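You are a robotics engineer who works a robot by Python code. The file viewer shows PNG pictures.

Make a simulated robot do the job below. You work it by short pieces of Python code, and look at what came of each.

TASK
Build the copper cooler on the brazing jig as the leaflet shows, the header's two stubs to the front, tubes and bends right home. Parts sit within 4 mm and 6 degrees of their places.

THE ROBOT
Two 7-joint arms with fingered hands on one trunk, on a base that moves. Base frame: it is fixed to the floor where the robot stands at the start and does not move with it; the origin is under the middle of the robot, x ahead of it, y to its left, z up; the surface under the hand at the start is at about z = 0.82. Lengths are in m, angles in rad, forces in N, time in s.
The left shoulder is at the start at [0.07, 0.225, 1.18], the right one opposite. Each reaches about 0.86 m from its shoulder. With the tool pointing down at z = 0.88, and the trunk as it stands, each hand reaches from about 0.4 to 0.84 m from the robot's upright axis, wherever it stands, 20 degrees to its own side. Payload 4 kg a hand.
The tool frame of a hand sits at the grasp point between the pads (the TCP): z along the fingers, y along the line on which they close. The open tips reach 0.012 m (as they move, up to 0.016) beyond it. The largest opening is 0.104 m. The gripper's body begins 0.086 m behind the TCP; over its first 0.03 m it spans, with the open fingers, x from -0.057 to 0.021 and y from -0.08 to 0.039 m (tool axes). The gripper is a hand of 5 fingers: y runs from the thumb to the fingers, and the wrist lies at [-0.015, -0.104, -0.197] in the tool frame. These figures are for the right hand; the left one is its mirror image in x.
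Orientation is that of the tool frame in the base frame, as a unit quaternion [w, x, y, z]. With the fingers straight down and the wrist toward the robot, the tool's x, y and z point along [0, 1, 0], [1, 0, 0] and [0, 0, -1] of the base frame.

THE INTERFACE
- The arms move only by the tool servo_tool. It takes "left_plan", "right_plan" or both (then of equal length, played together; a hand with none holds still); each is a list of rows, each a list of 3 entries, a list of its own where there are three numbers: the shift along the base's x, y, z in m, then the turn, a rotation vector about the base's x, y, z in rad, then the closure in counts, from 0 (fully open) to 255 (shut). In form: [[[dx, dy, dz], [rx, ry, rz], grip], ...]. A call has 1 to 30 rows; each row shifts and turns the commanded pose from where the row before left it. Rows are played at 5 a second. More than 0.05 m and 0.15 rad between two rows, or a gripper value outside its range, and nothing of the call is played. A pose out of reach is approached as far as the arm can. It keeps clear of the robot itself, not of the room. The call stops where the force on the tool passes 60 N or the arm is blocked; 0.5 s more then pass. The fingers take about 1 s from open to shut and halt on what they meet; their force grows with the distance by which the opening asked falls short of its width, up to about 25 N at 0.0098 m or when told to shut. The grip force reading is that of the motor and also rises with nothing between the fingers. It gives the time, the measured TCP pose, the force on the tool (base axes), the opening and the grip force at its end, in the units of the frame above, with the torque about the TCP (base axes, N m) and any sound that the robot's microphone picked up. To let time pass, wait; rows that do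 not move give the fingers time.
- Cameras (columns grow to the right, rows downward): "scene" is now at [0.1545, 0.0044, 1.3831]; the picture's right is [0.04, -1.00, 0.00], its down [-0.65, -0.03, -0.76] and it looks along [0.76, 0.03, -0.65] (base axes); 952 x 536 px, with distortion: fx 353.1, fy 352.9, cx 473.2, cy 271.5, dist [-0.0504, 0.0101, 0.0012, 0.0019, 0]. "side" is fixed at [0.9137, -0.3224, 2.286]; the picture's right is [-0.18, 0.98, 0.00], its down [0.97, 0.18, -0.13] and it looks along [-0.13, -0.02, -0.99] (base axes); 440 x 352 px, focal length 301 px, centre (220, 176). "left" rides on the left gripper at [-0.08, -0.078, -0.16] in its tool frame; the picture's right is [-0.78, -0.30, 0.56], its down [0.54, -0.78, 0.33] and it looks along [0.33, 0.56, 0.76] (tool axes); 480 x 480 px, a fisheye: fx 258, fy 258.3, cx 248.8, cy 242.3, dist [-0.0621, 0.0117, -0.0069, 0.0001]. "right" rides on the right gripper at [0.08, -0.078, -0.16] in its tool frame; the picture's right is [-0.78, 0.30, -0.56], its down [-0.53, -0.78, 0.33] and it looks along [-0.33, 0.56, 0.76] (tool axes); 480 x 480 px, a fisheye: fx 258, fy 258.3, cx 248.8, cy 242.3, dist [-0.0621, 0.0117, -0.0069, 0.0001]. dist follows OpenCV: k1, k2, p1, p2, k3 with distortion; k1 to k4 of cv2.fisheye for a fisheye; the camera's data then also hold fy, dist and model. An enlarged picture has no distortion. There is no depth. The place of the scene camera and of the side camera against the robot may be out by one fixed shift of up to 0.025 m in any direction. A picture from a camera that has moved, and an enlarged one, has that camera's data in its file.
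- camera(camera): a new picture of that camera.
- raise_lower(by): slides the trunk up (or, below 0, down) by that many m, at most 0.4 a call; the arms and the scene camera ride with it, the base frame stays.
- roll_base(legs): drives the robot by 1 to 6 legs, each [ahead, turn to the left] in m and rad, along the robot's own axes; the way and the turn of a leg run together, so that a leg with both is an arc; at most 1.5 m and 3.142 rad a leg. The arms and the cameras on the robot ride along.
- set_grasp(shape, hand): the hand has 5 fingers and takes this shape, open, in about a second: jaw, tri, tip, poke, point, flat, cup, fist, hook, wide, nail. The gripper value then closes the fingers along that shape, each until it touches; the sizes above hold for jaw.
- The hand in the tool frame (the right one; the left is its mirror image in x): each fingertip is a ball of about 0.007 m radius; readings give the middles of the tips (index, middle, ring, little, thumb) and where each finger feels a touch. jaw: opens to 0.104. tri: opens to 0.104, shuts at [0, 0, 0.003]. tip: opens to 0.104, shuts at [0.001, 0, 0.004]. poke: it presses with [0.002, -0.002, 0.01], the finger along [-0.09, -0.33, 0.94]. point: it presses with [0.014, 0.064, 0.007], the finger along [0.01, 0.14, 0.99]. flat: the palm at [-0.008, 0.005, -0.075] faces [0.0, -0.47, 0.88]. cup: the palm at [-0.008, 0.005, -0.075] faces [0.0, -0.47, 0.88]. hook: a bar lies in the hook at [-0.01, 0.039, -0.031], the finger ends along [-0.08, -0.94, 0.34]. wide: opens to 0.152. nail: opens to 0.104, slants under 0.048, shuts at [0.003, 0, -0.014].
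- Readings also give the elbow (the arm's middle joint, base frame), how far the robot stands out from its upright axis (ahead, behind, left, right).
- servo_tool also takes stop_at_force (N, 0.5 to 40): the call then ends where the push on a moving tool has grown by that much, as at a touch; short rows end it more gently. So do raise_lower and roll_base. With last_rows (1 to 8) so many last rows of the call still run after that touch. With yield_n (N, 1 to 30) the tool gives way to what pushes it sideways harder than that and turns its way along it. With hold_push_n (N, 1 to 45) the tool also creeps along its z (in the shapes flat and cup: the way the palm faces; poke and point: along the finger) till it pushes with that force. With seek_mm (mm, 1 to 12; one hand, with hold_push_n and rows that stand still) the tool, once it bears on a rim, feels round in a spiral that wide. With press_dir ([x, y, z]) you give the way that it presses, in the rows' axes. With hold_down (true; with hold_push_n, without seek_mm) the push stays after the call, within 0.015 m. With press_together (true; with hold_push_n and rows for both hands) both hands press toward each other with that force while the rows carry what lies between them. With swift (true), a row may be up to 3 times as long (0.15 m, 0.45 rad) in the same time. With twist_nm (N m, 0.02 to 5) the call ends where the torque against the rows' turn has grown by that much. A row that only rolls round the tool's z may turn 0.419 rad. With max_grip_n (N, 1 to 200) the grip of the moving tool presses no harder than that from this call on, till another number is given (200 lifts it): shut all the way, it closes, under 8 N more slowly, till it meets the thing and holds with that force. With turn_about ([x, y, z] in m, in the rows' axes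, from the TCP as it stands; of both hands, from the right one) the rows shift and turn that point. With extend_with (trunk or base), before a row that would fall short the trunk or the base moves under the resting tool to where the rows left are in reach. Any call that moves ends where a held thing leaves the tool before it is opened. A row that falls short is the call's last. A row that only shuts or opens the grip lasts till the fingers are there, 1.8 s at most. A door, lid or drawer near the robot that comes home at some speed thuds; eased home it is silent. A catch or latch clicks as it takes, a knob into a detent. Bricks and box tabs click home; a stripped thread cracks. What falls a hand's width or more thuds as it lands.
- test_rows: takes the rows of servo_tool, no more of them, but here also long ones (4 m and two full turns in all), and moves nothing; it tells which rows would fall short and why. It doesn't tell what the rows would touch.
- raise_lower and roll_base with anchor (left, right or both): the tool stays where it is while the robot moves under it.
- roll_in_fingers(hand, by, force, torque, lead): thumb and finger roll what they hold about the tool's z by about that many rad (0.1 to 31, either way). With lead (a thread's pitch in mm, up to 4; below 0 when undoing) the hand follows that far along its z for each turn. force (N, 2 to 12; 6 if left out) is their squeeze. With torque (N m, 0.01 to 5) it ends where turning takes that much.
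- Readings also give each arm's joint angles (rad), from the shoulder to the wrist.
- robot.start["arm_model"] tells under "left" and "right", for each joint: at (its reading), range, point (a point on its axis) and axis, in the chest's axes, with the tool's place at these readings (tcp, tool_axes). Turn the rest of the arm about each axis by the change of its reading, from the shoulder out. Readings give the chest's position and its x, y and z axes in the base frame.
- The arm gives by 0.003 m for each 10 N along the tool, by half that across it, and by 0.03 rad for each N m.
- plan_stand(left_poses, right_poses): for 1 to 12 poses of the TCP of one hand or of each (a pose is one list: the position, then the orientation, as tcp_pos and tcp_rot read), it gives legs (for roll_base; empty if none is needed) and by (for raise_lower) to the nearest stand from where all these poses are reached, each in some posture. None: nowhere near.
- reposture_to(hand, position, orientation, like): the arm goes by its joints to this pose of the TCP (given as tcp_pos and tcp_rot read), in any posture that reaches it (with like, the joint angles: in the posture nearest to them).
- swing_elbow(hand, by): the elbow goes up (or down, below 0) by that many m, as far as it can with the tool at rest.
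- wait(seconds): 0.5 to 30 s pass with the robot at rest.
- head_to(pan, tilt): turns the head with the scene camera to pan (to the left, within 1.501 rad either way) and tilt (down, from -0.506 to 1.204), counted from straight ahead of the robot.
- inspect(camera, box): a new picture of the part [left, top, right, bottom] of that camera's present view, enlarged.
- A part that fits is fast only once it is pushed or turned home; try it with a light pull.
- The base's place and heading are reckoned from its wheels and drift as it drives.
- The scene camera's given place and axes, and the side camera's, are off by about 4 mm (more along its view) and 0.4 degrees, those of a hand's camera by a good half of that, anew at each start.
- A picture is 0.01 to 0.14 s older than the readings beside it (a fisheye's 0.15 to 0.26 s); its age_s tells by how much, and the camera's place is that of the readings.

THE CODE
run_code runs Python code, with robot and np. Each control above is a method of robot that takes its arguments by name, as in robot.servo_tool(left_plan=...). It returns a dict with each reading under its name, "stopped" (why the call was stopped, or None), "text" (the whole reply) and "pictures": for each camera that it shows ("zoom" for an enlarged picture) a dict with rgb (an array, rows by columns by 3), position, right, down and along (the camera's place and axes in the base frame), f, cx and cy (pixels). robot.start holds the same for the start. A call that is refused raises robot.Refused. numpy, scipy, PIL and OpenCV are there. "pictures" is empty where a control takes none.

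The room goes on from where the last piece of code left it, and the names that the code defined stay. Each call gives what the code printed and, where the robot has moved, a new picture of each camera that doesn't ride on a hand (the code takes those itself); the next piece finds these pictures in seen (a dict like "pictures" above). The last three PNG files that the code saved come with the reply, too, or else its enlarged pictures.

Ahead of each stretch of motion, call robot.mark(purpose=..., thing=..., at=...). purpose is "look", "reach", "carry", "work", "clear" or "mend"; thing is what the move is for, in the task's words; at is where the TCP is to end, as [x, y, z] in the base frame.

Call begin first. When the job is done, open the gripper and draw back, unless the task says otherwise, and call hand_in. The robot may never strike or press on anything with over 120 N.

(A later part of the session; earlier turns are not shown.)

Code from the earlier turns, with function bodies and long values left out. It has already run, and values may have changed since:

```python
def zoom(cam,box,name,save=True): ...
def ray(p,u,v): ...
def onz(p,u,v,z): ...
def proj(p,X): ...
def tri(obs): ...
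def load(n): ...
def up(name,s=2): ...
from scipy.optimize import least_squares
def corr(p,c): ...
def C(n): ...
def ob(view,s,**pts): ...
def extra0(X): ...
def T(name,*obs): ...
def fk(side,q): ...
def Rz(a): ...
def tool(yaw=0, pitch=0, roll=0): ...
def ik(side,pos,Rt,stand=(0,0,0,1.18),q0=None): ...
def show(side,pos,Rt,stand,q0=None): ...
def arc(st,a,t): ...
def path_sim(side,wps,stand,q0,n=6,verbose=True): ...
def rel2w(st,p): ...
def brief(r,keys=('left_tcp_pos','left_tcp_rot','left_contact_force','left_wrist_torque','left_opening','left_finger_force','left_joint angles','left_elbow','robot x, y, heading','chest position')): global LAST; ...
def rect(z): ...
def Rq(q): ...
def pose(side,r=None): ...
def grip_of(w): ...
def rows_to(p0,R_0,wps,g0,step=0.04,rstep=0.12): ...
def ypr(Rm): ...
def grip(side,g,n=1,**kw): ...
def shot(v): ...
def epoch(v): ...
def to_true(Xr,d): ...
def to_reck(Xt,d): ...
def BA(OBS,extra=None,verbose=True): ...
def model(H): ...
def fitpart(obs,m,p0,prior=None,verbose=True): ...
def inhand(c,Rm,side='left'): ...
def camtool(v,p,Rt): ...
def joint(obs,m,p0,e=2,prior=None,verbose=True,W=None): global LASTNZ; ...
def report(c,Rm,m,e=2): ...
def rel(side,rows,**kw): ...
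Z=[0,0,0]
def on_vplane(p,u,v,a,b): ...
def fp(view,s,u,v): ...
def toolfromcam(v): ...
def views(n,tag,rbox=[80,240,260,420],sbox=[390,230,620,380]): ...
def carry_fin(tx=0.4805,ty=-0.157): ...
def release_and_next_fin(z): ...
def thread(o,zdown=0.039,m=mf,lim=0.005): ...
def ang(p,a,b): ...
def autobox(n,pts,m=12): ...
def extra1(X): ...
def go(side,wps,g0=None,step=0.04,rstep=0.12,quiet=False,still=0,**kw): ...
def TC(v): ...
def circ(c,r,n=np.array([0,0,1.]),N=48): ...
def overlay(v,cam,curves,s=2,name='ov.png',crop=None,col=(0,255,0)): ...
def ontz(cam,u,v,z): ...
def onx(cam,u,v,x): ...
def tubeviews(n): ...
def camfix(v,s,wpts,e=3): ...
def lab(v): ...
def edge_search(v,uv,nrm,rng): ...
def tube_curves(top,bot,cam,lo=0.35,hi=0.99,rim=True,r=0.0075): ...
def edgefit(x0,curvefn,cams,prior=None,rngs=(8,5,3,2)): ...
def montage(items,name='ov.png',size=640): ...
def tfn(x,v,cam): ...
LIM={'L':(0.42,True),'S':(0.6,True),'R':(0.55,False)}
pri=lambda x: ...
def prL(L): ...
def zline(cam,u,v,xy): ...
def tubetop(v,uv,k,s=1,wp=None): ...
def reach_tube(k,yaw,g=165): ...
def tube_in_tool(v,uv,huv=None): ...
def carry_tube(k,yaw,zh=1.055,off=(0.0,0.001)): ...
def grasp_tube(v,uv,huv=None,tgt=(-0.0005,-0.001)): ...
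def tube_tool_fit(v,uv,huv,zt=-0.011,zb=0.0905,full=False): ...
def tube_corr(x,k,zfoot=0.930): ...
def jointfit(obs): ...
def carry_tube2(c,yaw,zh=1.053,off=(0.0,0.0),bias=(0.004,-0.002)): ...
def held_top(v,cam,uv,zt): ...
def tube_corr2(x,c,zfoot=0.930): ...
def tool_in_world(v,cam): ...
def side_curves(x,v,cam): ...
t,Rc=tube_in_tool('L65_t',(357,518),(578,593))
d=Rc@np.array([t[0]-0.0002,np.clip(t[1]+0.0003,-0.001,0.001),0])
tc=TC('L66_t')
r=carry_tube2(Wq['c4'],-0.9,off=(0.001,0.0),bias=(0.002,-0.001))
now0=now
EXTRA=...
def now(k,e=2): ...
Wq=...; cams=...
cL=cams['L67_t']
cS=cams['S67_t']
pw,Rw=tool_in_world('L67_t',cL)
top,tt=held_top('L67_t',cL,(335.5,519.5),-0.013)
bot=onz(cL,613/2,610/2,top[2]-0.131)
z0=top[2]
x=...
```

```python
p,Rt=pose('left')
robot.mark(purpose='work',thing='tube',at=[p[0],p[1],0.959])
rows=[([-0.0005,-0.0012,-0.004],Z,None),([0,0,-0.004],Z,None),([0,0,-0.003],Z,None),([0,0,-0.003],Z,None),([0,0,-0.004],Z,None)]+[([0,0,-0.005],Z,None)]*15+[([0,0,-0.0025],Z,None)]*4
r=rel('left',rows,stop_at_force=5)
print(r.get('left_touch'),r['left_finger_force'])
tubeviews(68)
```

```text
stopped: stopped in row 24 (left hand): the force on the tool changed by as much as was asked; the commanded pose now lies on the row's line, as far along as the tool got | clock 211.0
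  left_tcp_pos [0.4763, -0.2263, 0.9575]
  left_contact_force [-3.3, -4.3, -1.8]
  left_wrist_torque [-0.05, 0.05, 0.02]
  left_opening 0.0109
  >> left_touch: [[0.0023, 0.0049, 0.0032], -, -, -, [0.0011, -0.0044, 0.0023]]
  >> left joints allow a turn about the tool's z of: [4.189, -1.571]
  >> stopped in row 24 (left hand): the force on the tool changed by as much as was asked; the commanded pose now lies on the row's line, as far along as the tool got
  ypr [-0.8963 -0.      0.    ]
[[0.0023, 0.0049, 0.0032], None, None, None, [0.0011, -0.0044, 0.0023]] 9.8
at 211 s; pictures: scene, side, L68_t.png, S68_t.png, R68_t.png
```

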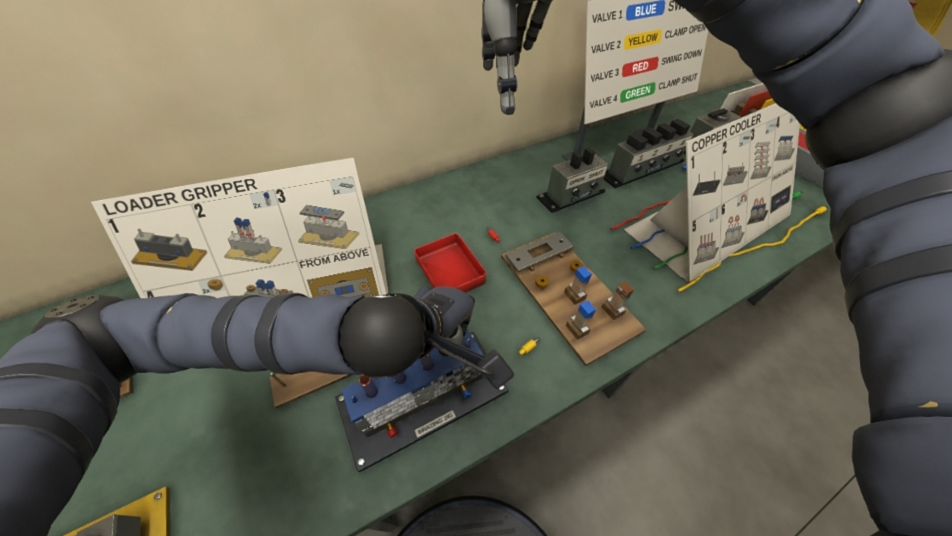

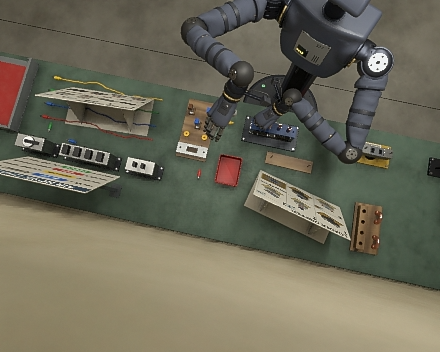

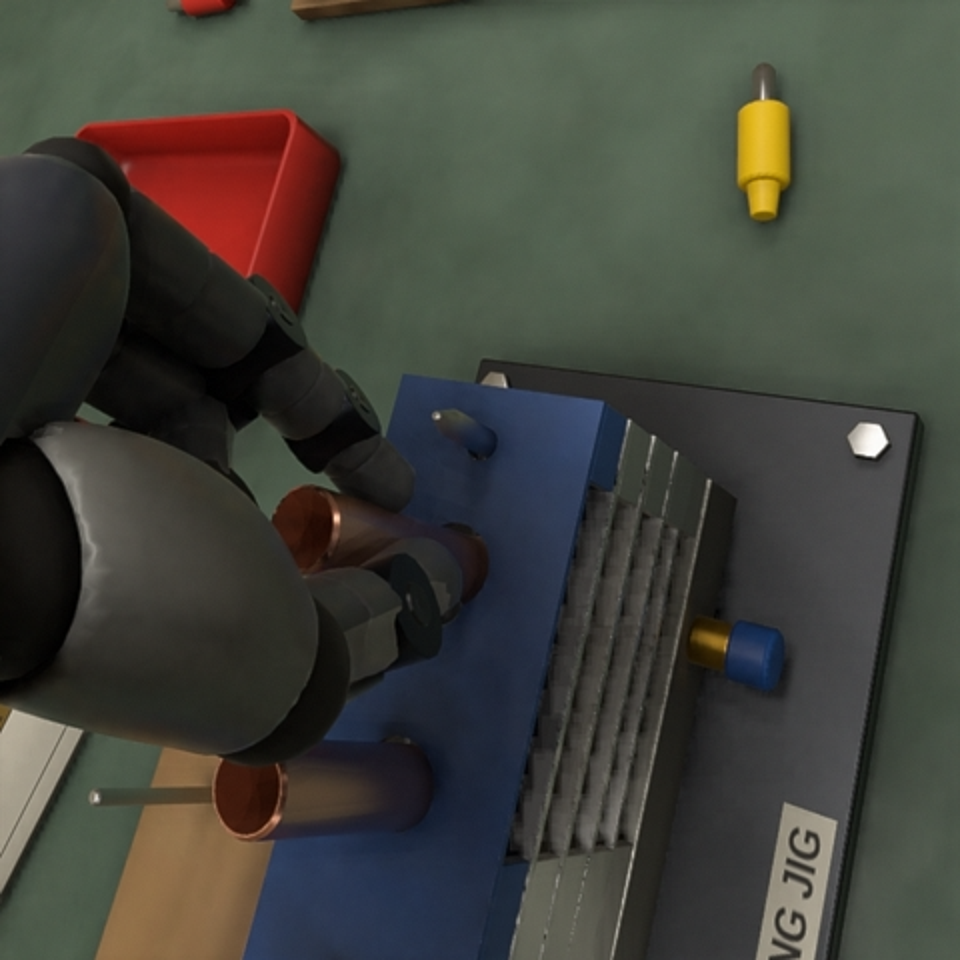

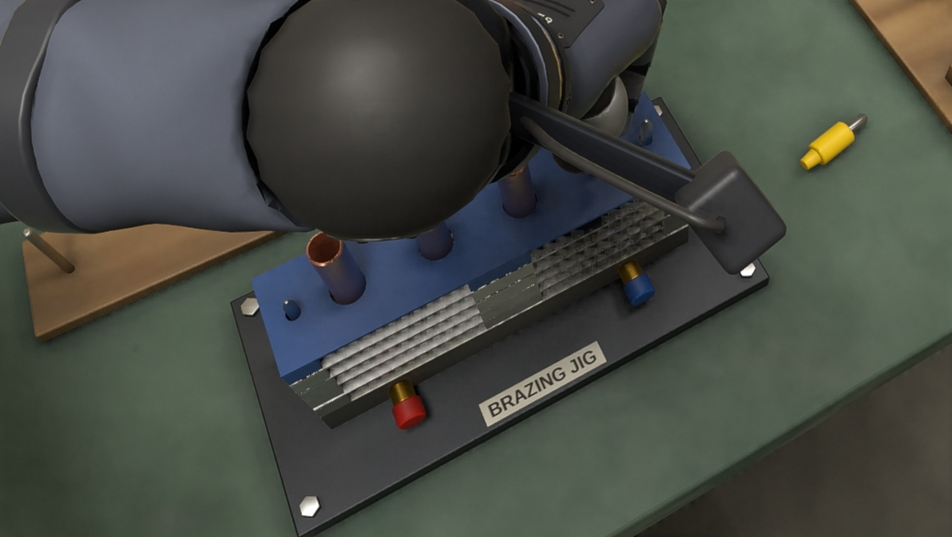

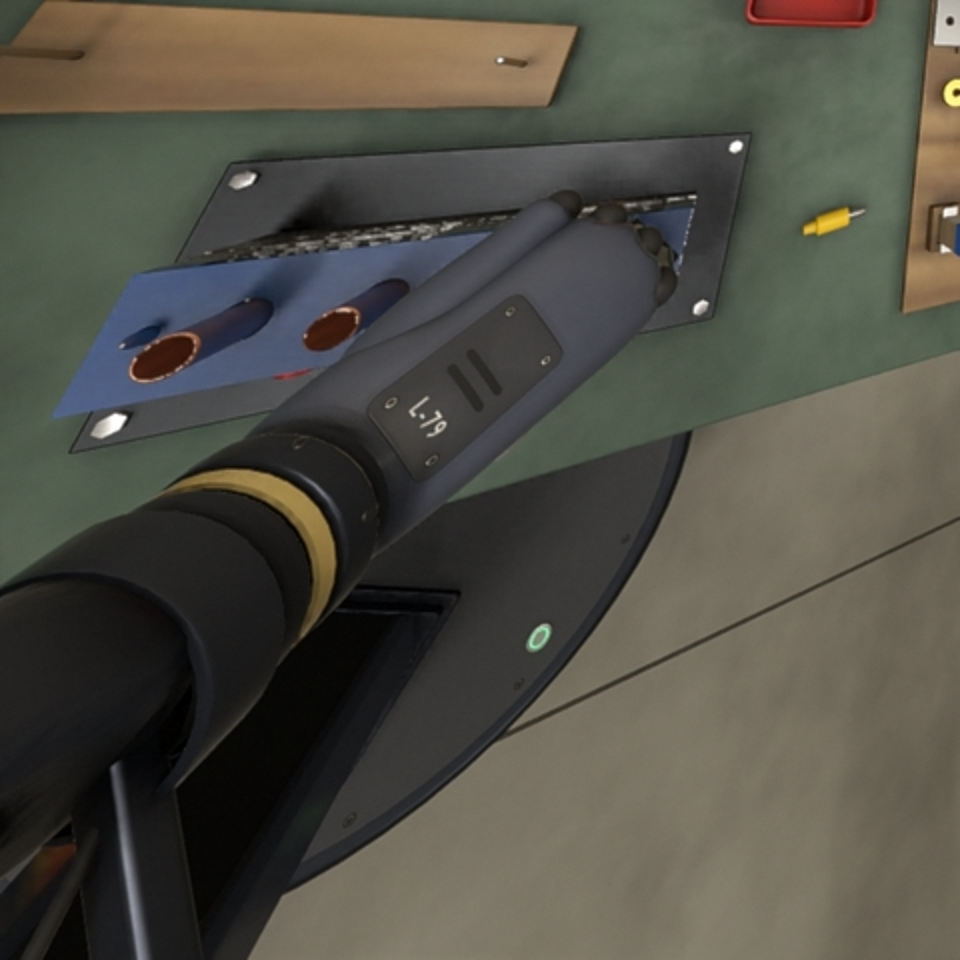

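```python
p,Rt=pose('left')
robot.mark(purpose='clear',thing='tube',at=[p[0]+0.01,p[1]+0.01,1.005])
r=rel('left',[(Z,Z,193),([0.001,0.002,0.017],Z,188),([0.002,0.001,0.026],Z,185)])
tubeviews(69)
```

```text
stopped: None | clock 213.1
  left_tcp_pos [0.482, -0.2205, 1.0001]
  left_contact_force [0.5, 0.3, 0.5]
  left_wrist_torque [0.02, 0.0, -0.01]
  left_opening 0.0303
  >> left joints allow a turn about the tool's z of: [4.189, -1.571]
  ypr [-0.8963 -0.      0.    ]
at 213 s; pictures: scene, side, L69_t.png, S69_t.png, R69_t.png
```

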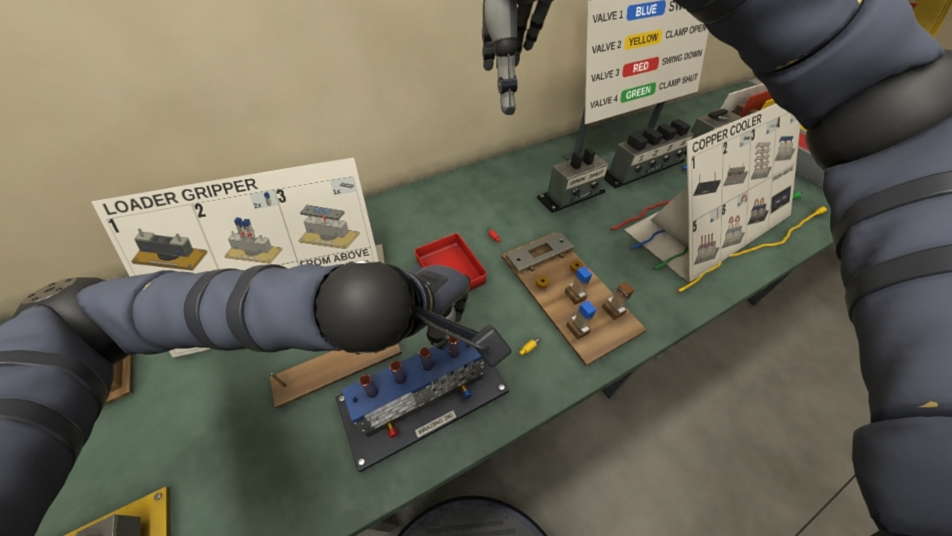

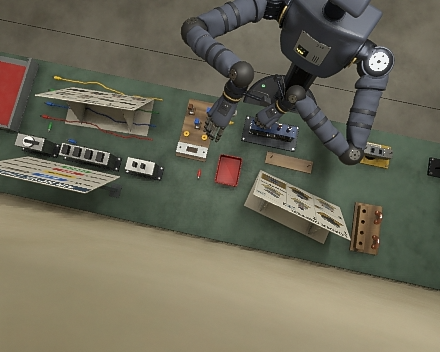

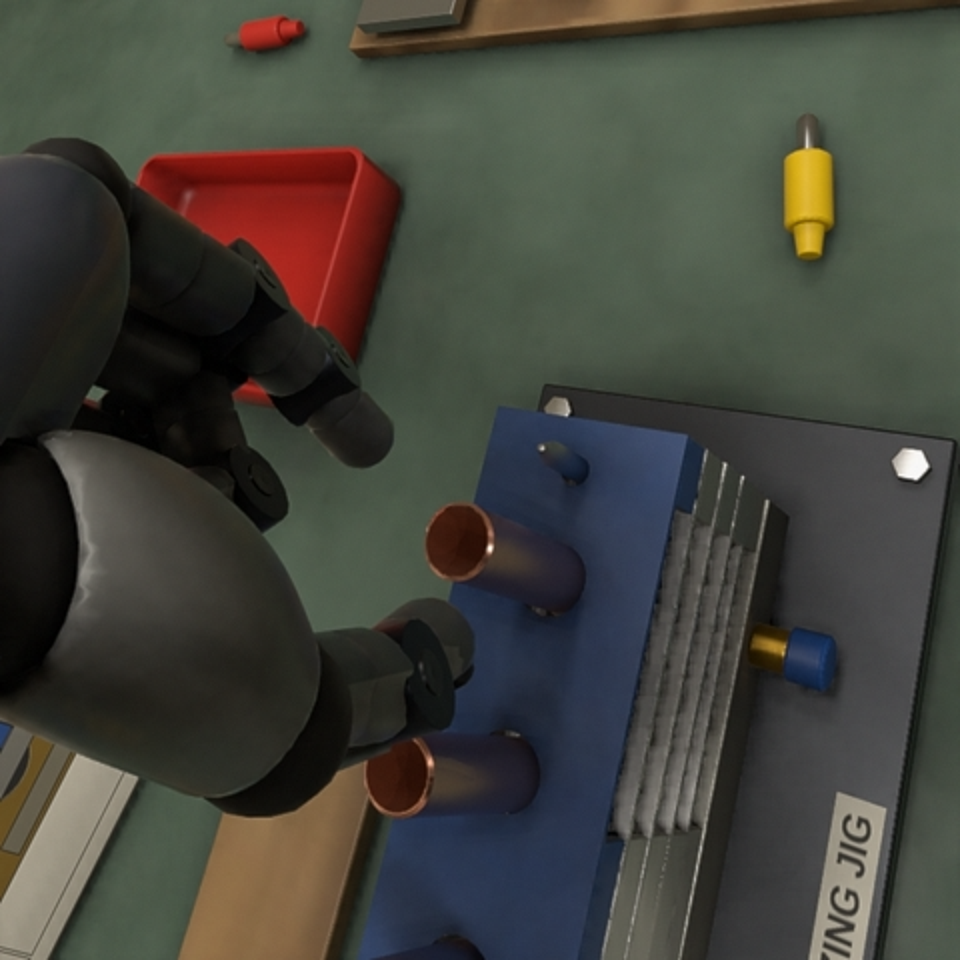

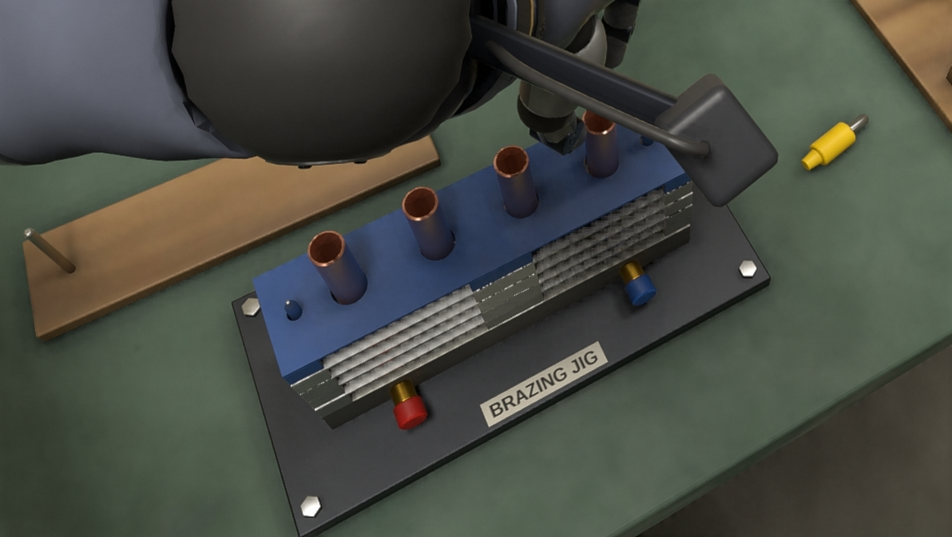

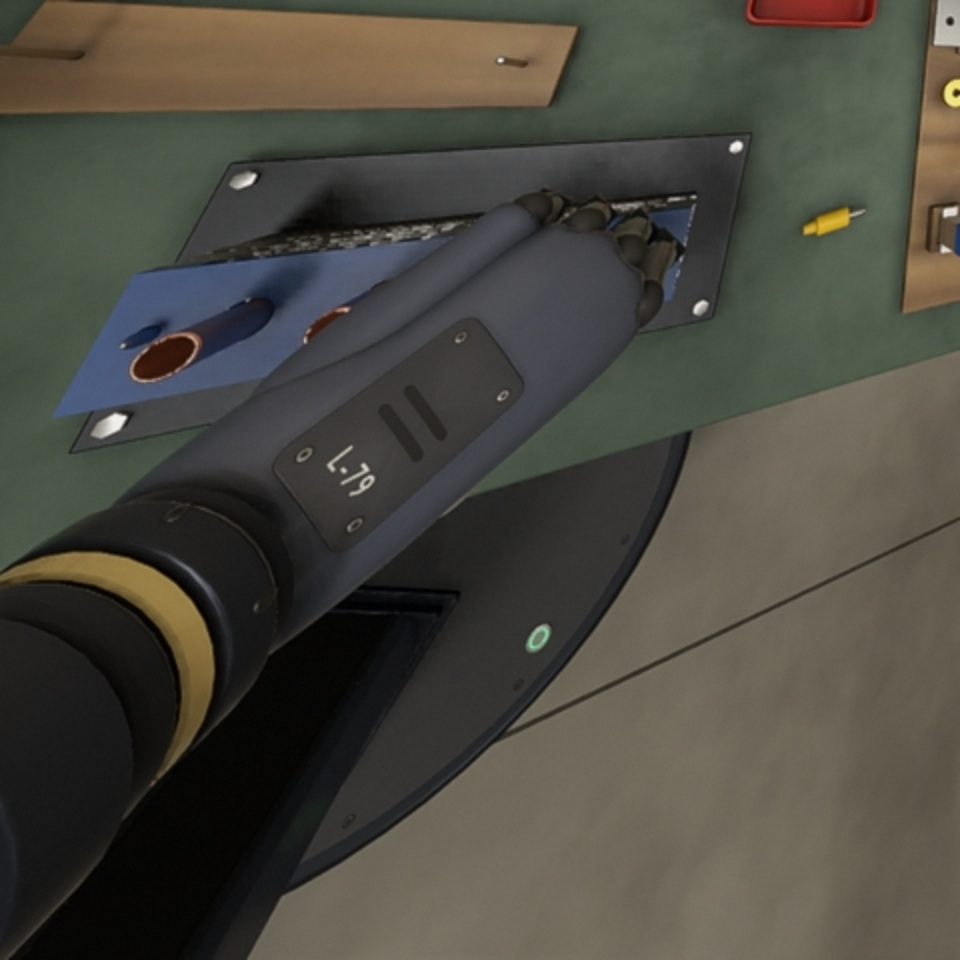

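```python
cams,Wq=jointfit({'L69_t':(2,{'cFR':(687,435),'cBR':(498,406),'tipR':(542,449),'bFR':(910.5,464.5),'bBR':(558,408)}),
 'S69_t':(1,{'cBL':(253,278),'cFL':(281.5,376),'tipL':(288.5,299.5),'bFL':(310.5,506.3),'bFR':(748,268.7),'bBL':(250.7,306),'T1':(326.5,247),'T2':(420,203),'T3':(510.5,161)})})
for k,a,b in (('c3',(399,776),(510.5,161)),('c4',(460,542),(598.5,121))):
    t,e=tri([(cams['L69_t'],a[0]/2,a[1]/2),(cams['S69_t'],*b)])
    x=edgefit(np.r_[t],lambda x,v_,cam:[circ(x[:3],0.0079,N=40)],cams,rngs=(2,1.5)); print(k,t,e,x)
up('L65_n');up('L65_f');up('L65_b')
```

```text
plate shift [0.0011 0.0007 0.006 ] rms 0.5914306737861635
 edge fit median |r| 0.29
c3 [ 0.478  -0.1748  0.9728] [0.0, 0.0] [ 0.4782 -0.1751  0.9721]
 edge fit median |r| 0.31
c4 [ 0.4783 -0.2202  0.9697] [0.0005, 0.0005] [ 0.4778 -0.2203  0.9712]
at 213 s; pictures: L65_n.png, L65_f.png, L65_b.png
```

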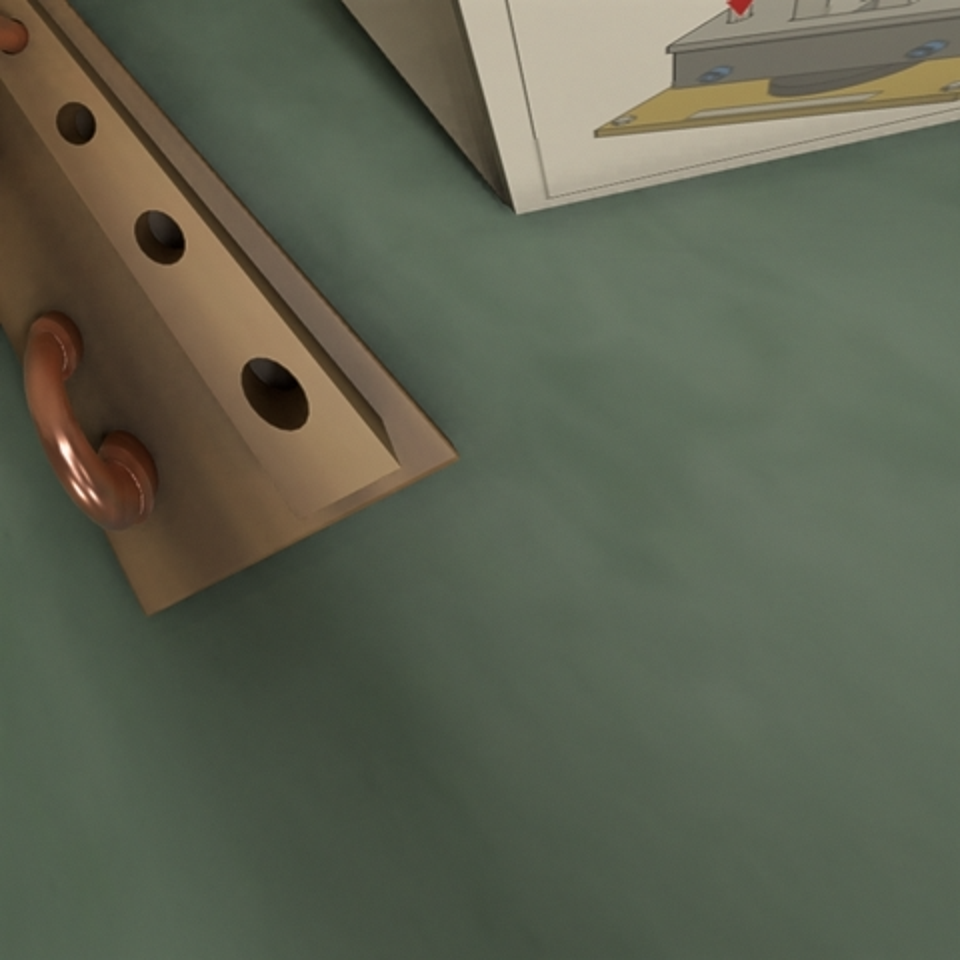

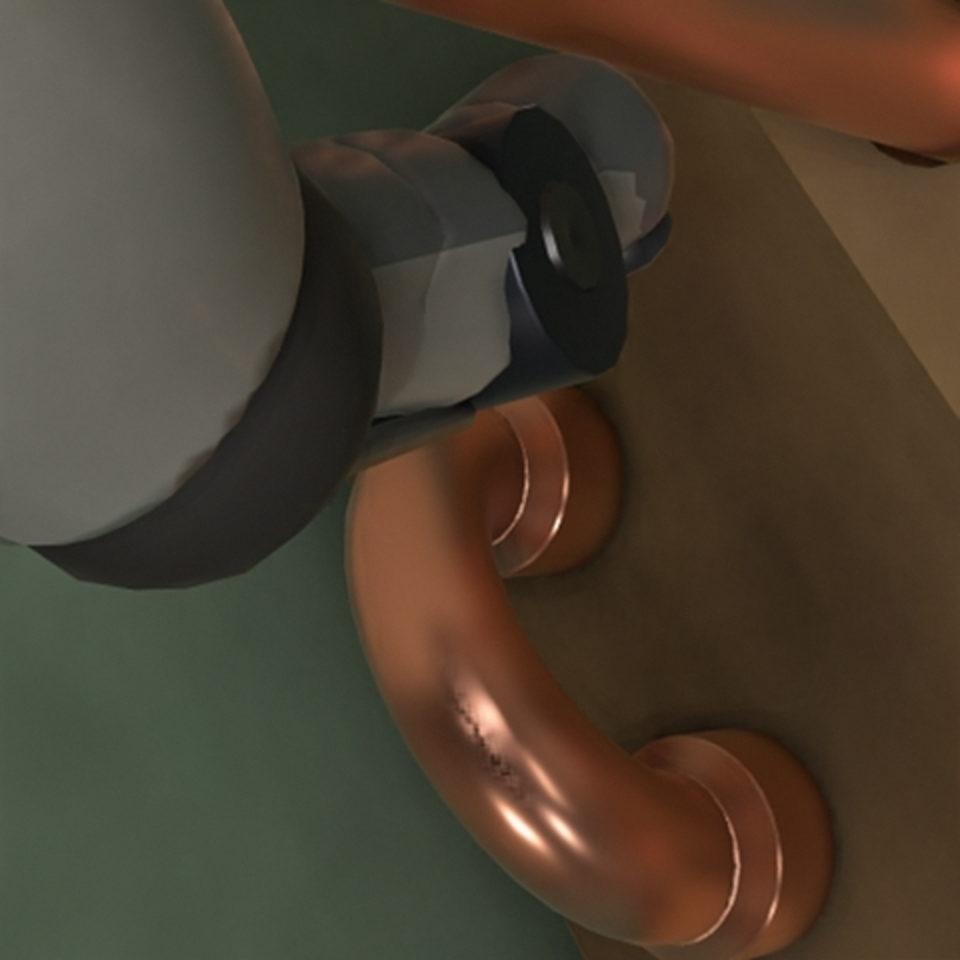

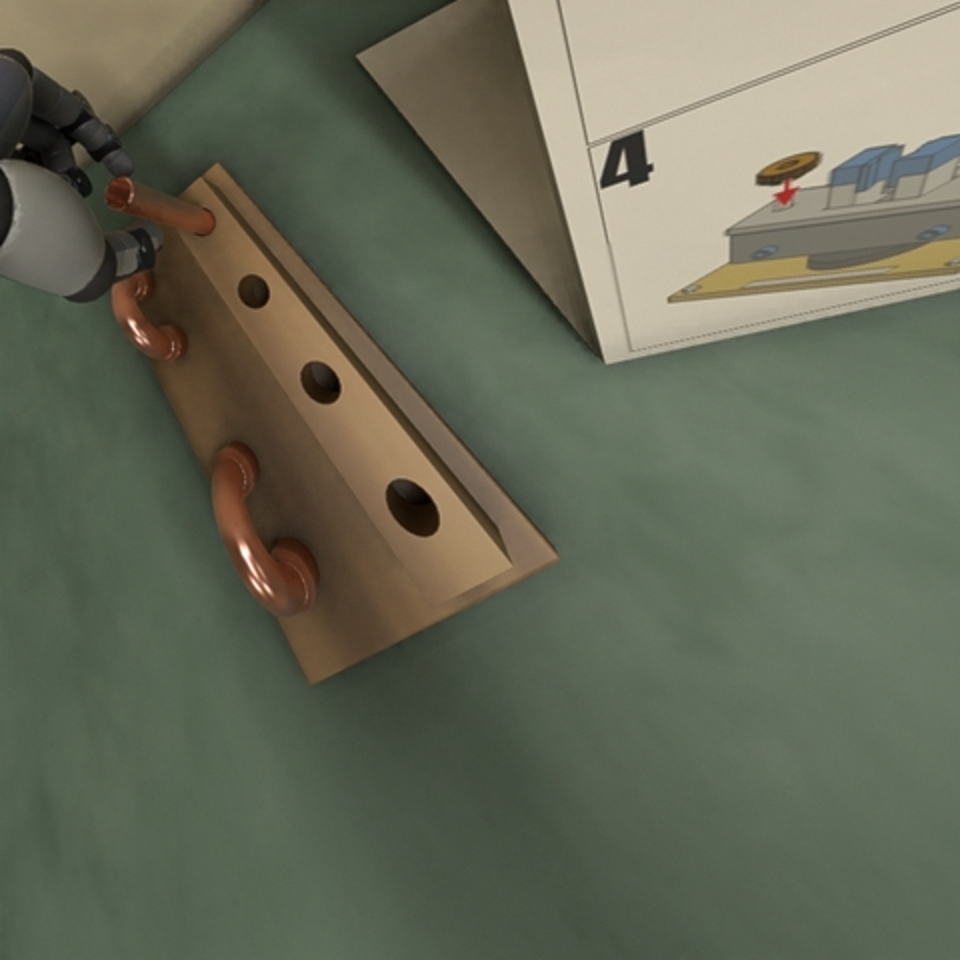

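```python
from scipy.spatial.transform import Rotation as Rot
SH=np.array([0.022,0.008,0.0195,0.011,0.014])  # R, r, hc, rs, hs
def bend_frame(x):
    Rb=Rot.from_rotvec([x[4],x[5],0]).as_matrix()@Rot.from_rotvec([0,0,x[3]]).as_matrix()
    return np.array(x[:3]),Rb
def bend_curves(x,cam,sh):
    R_,r,hc,rs,hs=sh; o,Rb=bend_frame(x); cp=Rb.T@(np.array(cam['position'])-o); cu=[]
    th=np.linspace(0.12,np.pi-0.12,40); c=np.stack([R_*np.cos(th),0*th,hc+R_*np.sin(th)],1); t=np.stack([-np.sin(th),0*th,np.cos(th)],1)
    w=c-cp; w=w-(w*t).sum(1)[:,None]*t; d=np.linalg.norm(w,axis=1)[:,None]; w/=d; s=np.cross(t,w); a=np.arcsin(np.clip(r/d,0,0.9))
    for sg in (1,-1): cu.append(c+r*(sg*s*np.cos(a)-w*np.sin(a)))
    for sx in (1,-1):
        b=np.array([sx*R_,0,0]); w=b-cp; w[2]=0; d=np.linalg.norm(w); w/=d; s=np.cross([0,0,1.],w); a=np.arcsin(min(0.9,rs/d))
        zz=np.linspace(0.001,hs-0.001,7)[:,None]*np.array([0,0,1.])
        for sg in (1,-1): cu.append(b+zz+rs*(sg*s*np.cos(a)-w*np.sin(a)))
        th=np.linspace(-1.35,1.35,18)[:,None]; cu.append(b+rs*(-w*np.cos(th)+s*np.sin(th)))
        cu.append(b+[0,0,hs]+rs*(-w*np.cos(th)+s*np.sin(th)))
    return [o+q@Rb.T for q in cu]
def bend_vis(x,cam,sh,pts,occ=()):
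    R_,r,hc,rs,hs=sh; o,Rb=bend_frame(x); cp=np.array(cam['position'])
    th=np.linspace(0,np.pi,60); S=np.stack([R_*np.cos(th),0*th,hc+R_*np.sin(th)],1)@Rb.T+o; rad=np.full(len(S),r*0.93)
    for c_,r_ in occ: S=np.vstack([S,c_]); rad=np.r_[rad,r_]
    d=pts-cp; L=np.linalg.norm(d,axis=1); d/=L[:,None]; tt=d@(S-cp).T; dist=np.sqrt(np.maximum(((S-cp)**2).sum(1)[None]-tt**2,0))
    hid=((dist<rad[None])&(tt<L[:,None]-0.002)).any(1)
    uv=proj(cam,pts); H,W=cam['rgb'].shape[:2]
    return ~hid&(uv[:,0]>4)&(uv[:,0]<W-4)&(uv[:,1]>4)&(uv[:,1]<H-4)
def bendfit(x0,cams,sh0=None,free_sh=False,prior=None,rngs=(6,4,2.5,2),masks={},shift=False):
    sh0=SH if sh0 is None else sh0; vs=list(cams)
    x=np.r_[x0,sh0 if free_sh else [],np.zeros(2*len(vs))]
    shf=lambda x:x[6:11] if free_sh else sh0
    off=lambda x,i:x[len(x)-2*len(vs)+2*i:][:2]*1000
    for rng in rngs:
        T_={}
        for i,(v,cam) in enumerate(cams.items()):
            tg=[];ns=[];ws=[]
            for cu in bend_curves(x,cam,shf(x)):
                uv=proj(cam,cu)+off(x,i); d=np.gradient(uv,axis=0); n=np.stack([-d[:,1],d[:,0]],1); n/=np.linalg.norm(n,axis=1)[:,None]+1e-9
                q,g=edge_search(v,uv,n,rng*(1.4 if v[0]=='S' else 1)); w=np.clip(g/8,0,1)*bend_vis(x,cam,shf(x),cu)
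                if v in masks: w=w*masks[v](uv)
                tg.append(q);ns.append(n);ws.append(w)
            T_[v]=(np.vstack(tg),np.vstack(ns),np.concatenate(ws))
        def res(x):
            r=[((proj(cam,np.vstack(bend_curves(x,cam,shf(x))))+off(x,i)-T_[v][0])*T_[v][1]).sum(1)*T_[v][2] for i,(v,cam) in enumerate(cams.items())]
            if prior: r.append(prior(x))
            r.append(x[len(x)-2*len(vs):]*1000/(3.0 if shift else 0.01))
            return np.concatenate(r)
        s=least_squares(res,x,x_scale=0.001,loss='cauchy',f_scale=max(0.6,rng/4)); x=s.x
    f=np.abs(s.fun); print(' bend fit median |r| %.2f'%np.median(f[f>0]),'offs',x[len(x)-2*len(vs):]*1000)
    return x[:6],shf(x)
def bshow(x,cams,sh=None,size=600):
    sh=SH if sh is None else sh
    it=[]
    for v,c in cams.items():
        pts=np.vstack(bend_curves(x,c,sh)); it.append((v,c,[pts[bend_vis(x,c,sh,pts)]]))
    montage(it,size=size)
# first guesses from the socket feet
c66=C('L66_t'); cb=C('L65_b'); 
a=onz(c66,402/2,757/2,0.830+0.007); b=onz(c66,482/2,908/2,0.830+0.007); print(a,b,np.linalg.norm(a-b))
cn=C('L65_n'); a2=onz(cn,53/2,345/2,0.837); b2=onz(cn,125/2,480/2,0.837); print(a2,b2,np.linalg.norm(a2-b2))
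xf=np.r_[(a+b)[:2]/2,0.830,0.02,0,0]; xn=np.r_[(a2+b2)[:2]/2,0.830,0.02,0,0]
bshow(xf,{'L65_f':C('L65_f'),'L66_t':c66,'S64_b':C('S64_b')})
```

```text
[0.9249 0.413  0.837 ] [0.8817 0.4124 0.837 ] 0.04324266955841101
[0.8126 0.4107 0.837 ] [0.7677 0.41   0.837 ] 0.04488257177556473
at 213 s; pictures: ov.png
```

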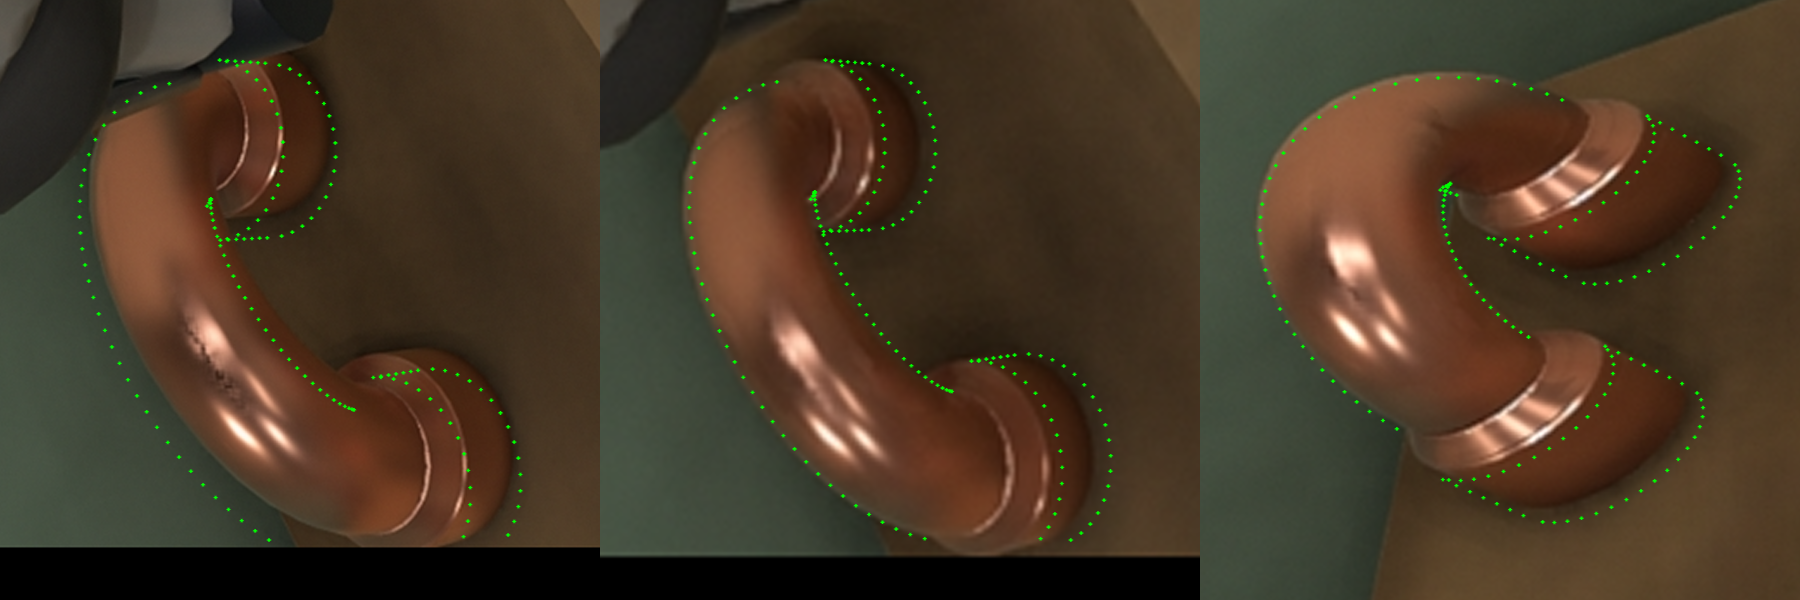

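```python
def shiftcam(cam,d):
    q=dict(cam); q['position']=np.array(cam['position'])+np.array(d); return q
def bendfit2(x0,cams,sh0=None,free_sh=False,prior=None,rngs=(8,6,4,2.5,2),masks={},sig=None,d0=None):
    """per-view camera position errors with sigma sig[v]"""
    sh0=SH if sh0 is None else sh0; vs=list(cams); n0=11 if free_sh else 6
    x=np.r_[x0,sh0 if free_sh else [],np.concatenate([(d0 or {}).get(v,np.zeros(3)) for v in vs])]
    shf=lambda x:x[6:11] if free_sh else sh0
    cf=lambda x,i:shiftcam(cams[vs[i]],x[n0+3*i:n0+3*i+3])
    sg=np.repeat([(sig or {}).get(v,0.0001) for v in vs],3)
    for rng in rngs:
        T_={}
        for i,v in enumerate(vs):
            cam=cf(x,i); tg=[];ns=[];ws=[]
            for cu in bend_curves(x,cam,shf(x)):
                uv=proj(cam,cu); d=np.gradient(uv,axis=0); n=np.stack([-d[:,1],d[:,0]],1); n/=np.linalg.norm(n,axis=1)[:,None]+1e-9
                q,g=edge_search(v,uv,n,rng*(1.4 if v[0]=='S' else 1)); w=np.clip(g/8,0,1)*bend_vis(x,cam,shf(x),cu)
                if v in masks: w=w*masks[v](uv)
                tg.append(q);ns.append(n);ws.append(w)
            T_[v]=(np.vstack(tg),np.vstack(ns),np.concatenate(ws))
        fs=max(0.6,rng/4)
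        def res(x):
            r=[]
            for i,v in enumerate(vs):
                cam=cf(x,i); e=((proj(cam,np.vstack(bend_curves(x,cam,shf(x))))-T_[v][0])*T_[v][1]).sum(1)*T_[v][2]
                r.append(np.sign(e)*fs*np.sqrt(np.log1p((e/fs)**2)+1e-18))
            if prior: r.append(prior(x))
            r.append(2*x[n0:]/sg)
            return np.concatenate(r)
        s=least_squares(res,x,x_scale=0.001,max_nfev=25); x=s.x
    f=np.abs(s.fun); print(' bend fit median |r| %.2f'%np.median(f[f>1e-6]),'cam shifts',np.round(x[n0:]*1000,1))
    return x[:6],shf(x),{v:cf(x,i) for i,v in enumerate(vs)}
cf_={'L65_f':C('L65_f'),'L66_t':c66,'S64_b':C('S64_b')}
xf1,sh1,cfs=bendfit2(xf,cf_,sh0=np.array([0.022,0.008,0.0195,0.0103,0.014]),free_sh=True,prior=lambda x:np.r_[x[4:6]/0.002,(x[6]-0.022)/0.00003],sig={'L65_f':0.0015,'L66_t':0.0015,'S64_b':0.003},d0={'L65_f':np.array([-0.002,0.0005,0])},masks={'L65_f':lambda uv:(uv[:,1]>250-(uv[:,0]-175)*0.33)})
print(xf1,sh1); bshow(xf1,cfs,sh1)
```

```text
bend fit median |r| 0.15 cam shifts [-0.8  1.   1.2  0.9 -0.9 -0.7 -0.5 -0.4 -2.1]
[ 0.9056  0.4139  0.8288  0.0217  0.0004 -0.0004] [0.022  0.0079 0.0175 0.0107 0.0128]
at 213 s; pictures: ov.png
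```

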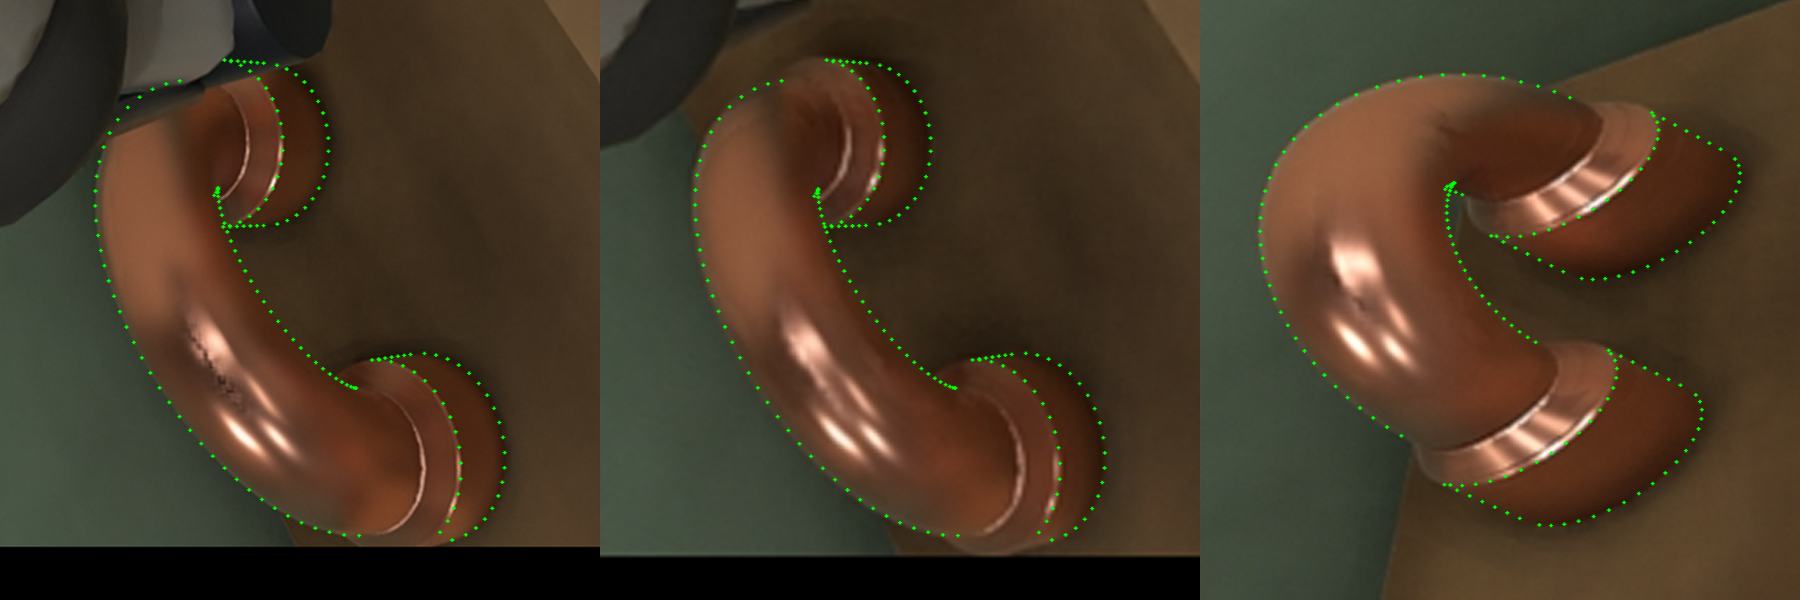

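```python
SH=sh1.copy()
cn_={'L65_n':C('L65_n'),'L64_b':C('L64_b'),'S64_b':C('S64_b')}
xn1,_,cns=bendfit2(xn+[0.002,0.001,-0.001,0,0,0],cn_,prior=lambda x:np.r_[x[4:6]/0.002,(x[2]-0.829)/0.0005],sig={'L65_n':0.0015,'L64_b':0.0015,'S64_b':0.003},rngs=(6,4,2.5,2))
print(xn1); bshow(xn1,cns)
p,Rt=pose('left')
for nm,xb in (('near',xn1),('far',xf1)):
  for yaw in (0.02,):
    wps=[([0.62,0.05,1.035],tool(-0.6),165,0.3),([xb[0]-0.04,xb[1]-0.03,0.96],tool(yaw),165,0.3),([xb[0],xb[1],0.90],tool(yaw),165,0.3),([xb[0],xb[1],0.85],tool(yaw),165,0.3),([xb[0],xb[1],0.835],tool(yaw),165,0.3)]
    rows=rows_to(p,Rt,wps,190,0.3,1.0)
    rr=robot.test_rows(left_plan=rows); print(nm,yaw,len(rows),rr['text'][:600])
```

```text
bend fit median |r| 0.15 cam shifts [-1.3  1.9  1.3  1.6 -1.8 -1.1 -1.5 -0.5 -1.1]
[ 0.7889  0.4121  0.829   0.0208 -0.0003 -0.    ]
near 0.02 7 every row is in reach
left fingertips at the last pose, as now bent (base frame): [[0.81, 0.412, 0.832], [0.784, 0.421, 0.883], [0.78, 0.437, 0.891], [0.779, 0.448, 0.898], [0.766, 0.412, 0.833]]
far 0.02 7 every row is in reach
left fingertips at the last pose, as now bent (base frame): [[0.926, 0.414, 0.832], [0.9, 0.423, 0.883], [0.897, 0.439, 0.891], [0.896, 0.45, 0.898], [0.882, 0.414, 0.833]]
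at 213 s; pictures: scene, side, ov.png
```

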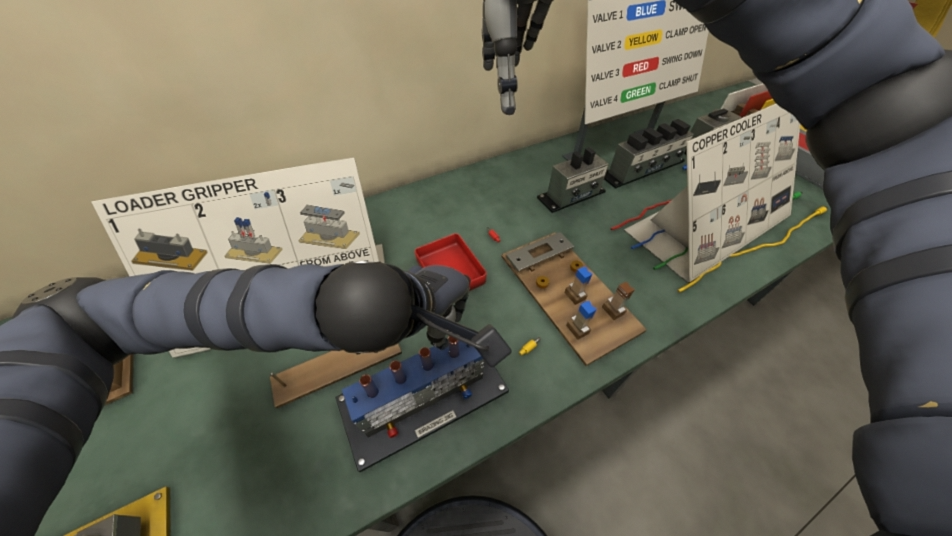

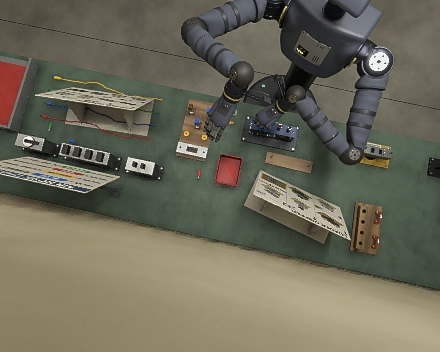

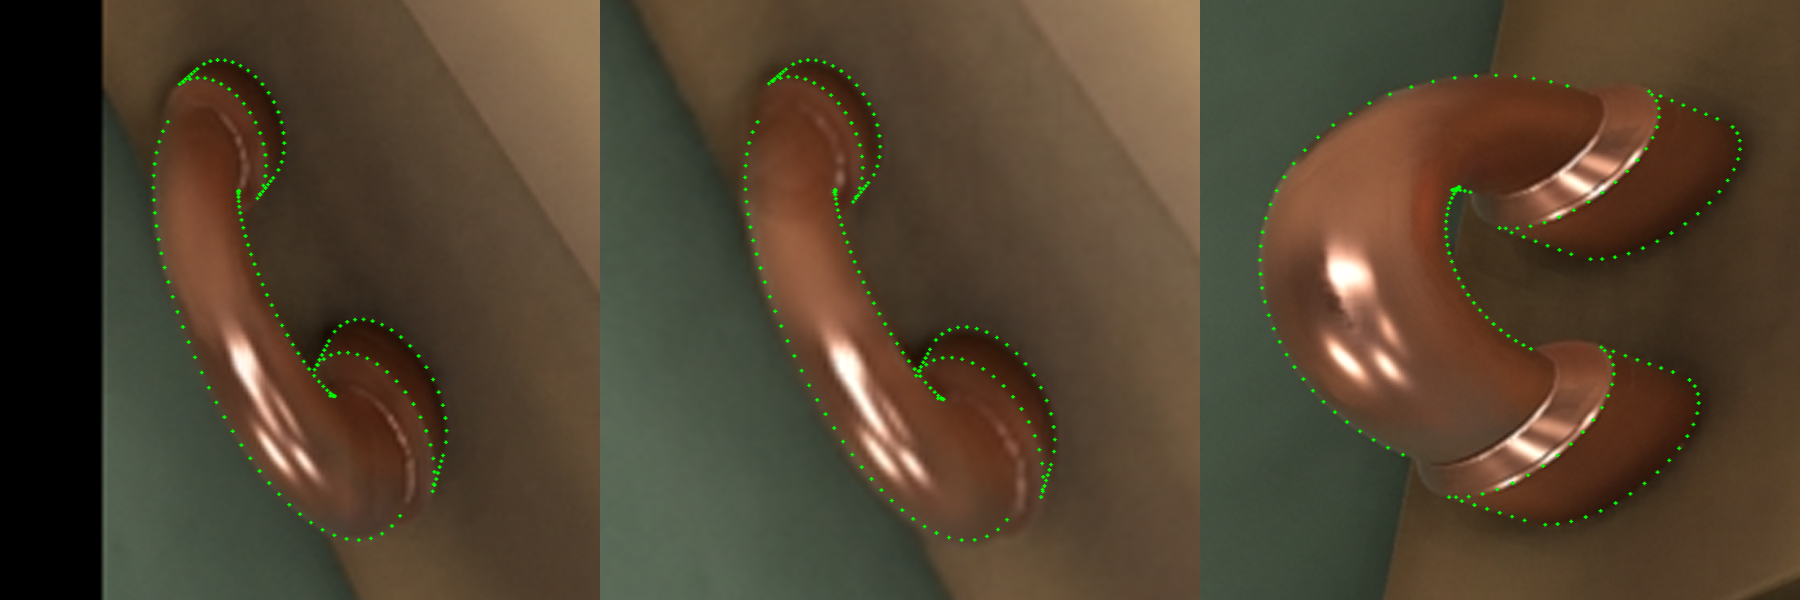

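```python
J,e=tri([(C('L55_t'),258/2,483/2),(C('S55_t'),398,143)]); pc,Rc=toolfromcam('L55_t'); print('middle-finger joint in tool',Rc.T@(J-pc),e)
J,e=tri([(C('L55_t'),363/2,440/2),(C('S55_t'),451,163)]); print('index tip in tool',Rc.T@(J-pc),e)
p,Rt=pose('left')
for nm,c in (('12',(0.483,-0.112)),('34',(0.481,-0.200))):
    wps=[([0.62,0.05,1.035],tool(-0.6),165,0.3),([0.789,0.41,0.85],tool(0.02),165,0.3),([0.77,0.39,0.93],tool(0.0),165,0.3),([0.63,0.1,1.02],tool(-0.9),165,0.3),([0.53,c[1]+0.01,1.02],tool(-1.5),165,0.3),([c[0],c[1],1.005],tool(-1.59),165,0.3),([c[0],c[1],0.975],tool(-1.59),165,0.3),([c[0],c[1],1.03],tool(-1.59),165,0.3)]
    rows=rows_to(p,Rt,wps,190,0.3,1.0)
    rr=robot.test_rows(left_plan=rows); print(nm,len(rows),rr['text'][:600])
```

```text
middle-finger joint in tool [ 0.0018  0.0007 -0.0351] [0.0005, 0.0005]
index tip in tool [-0.0031  0.016  -0.0027] [0.0002, 0.0002]
12 11 every row is in reach
left fingertips at the last pose, as now bent (base frame): [[0.481, -0.134, 1.027], [0.491, -0.108, 1.078], [0.507, -0.106, 1.086], [0.518, -0.105, 1.093], [0.482, -0.09, 1.028]]
34 12 every row is in reach
left fingertips at the last pose, as now bent (base frame): [[0.479, -0.222, 1.027], [0.489, -0.196, 1.078], [0.505, -0.194, 1.086], [0.516, -0.193, 1.093], [0.48, -0.178, 1.028]]
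at 213 s; pictures: scene, side
```

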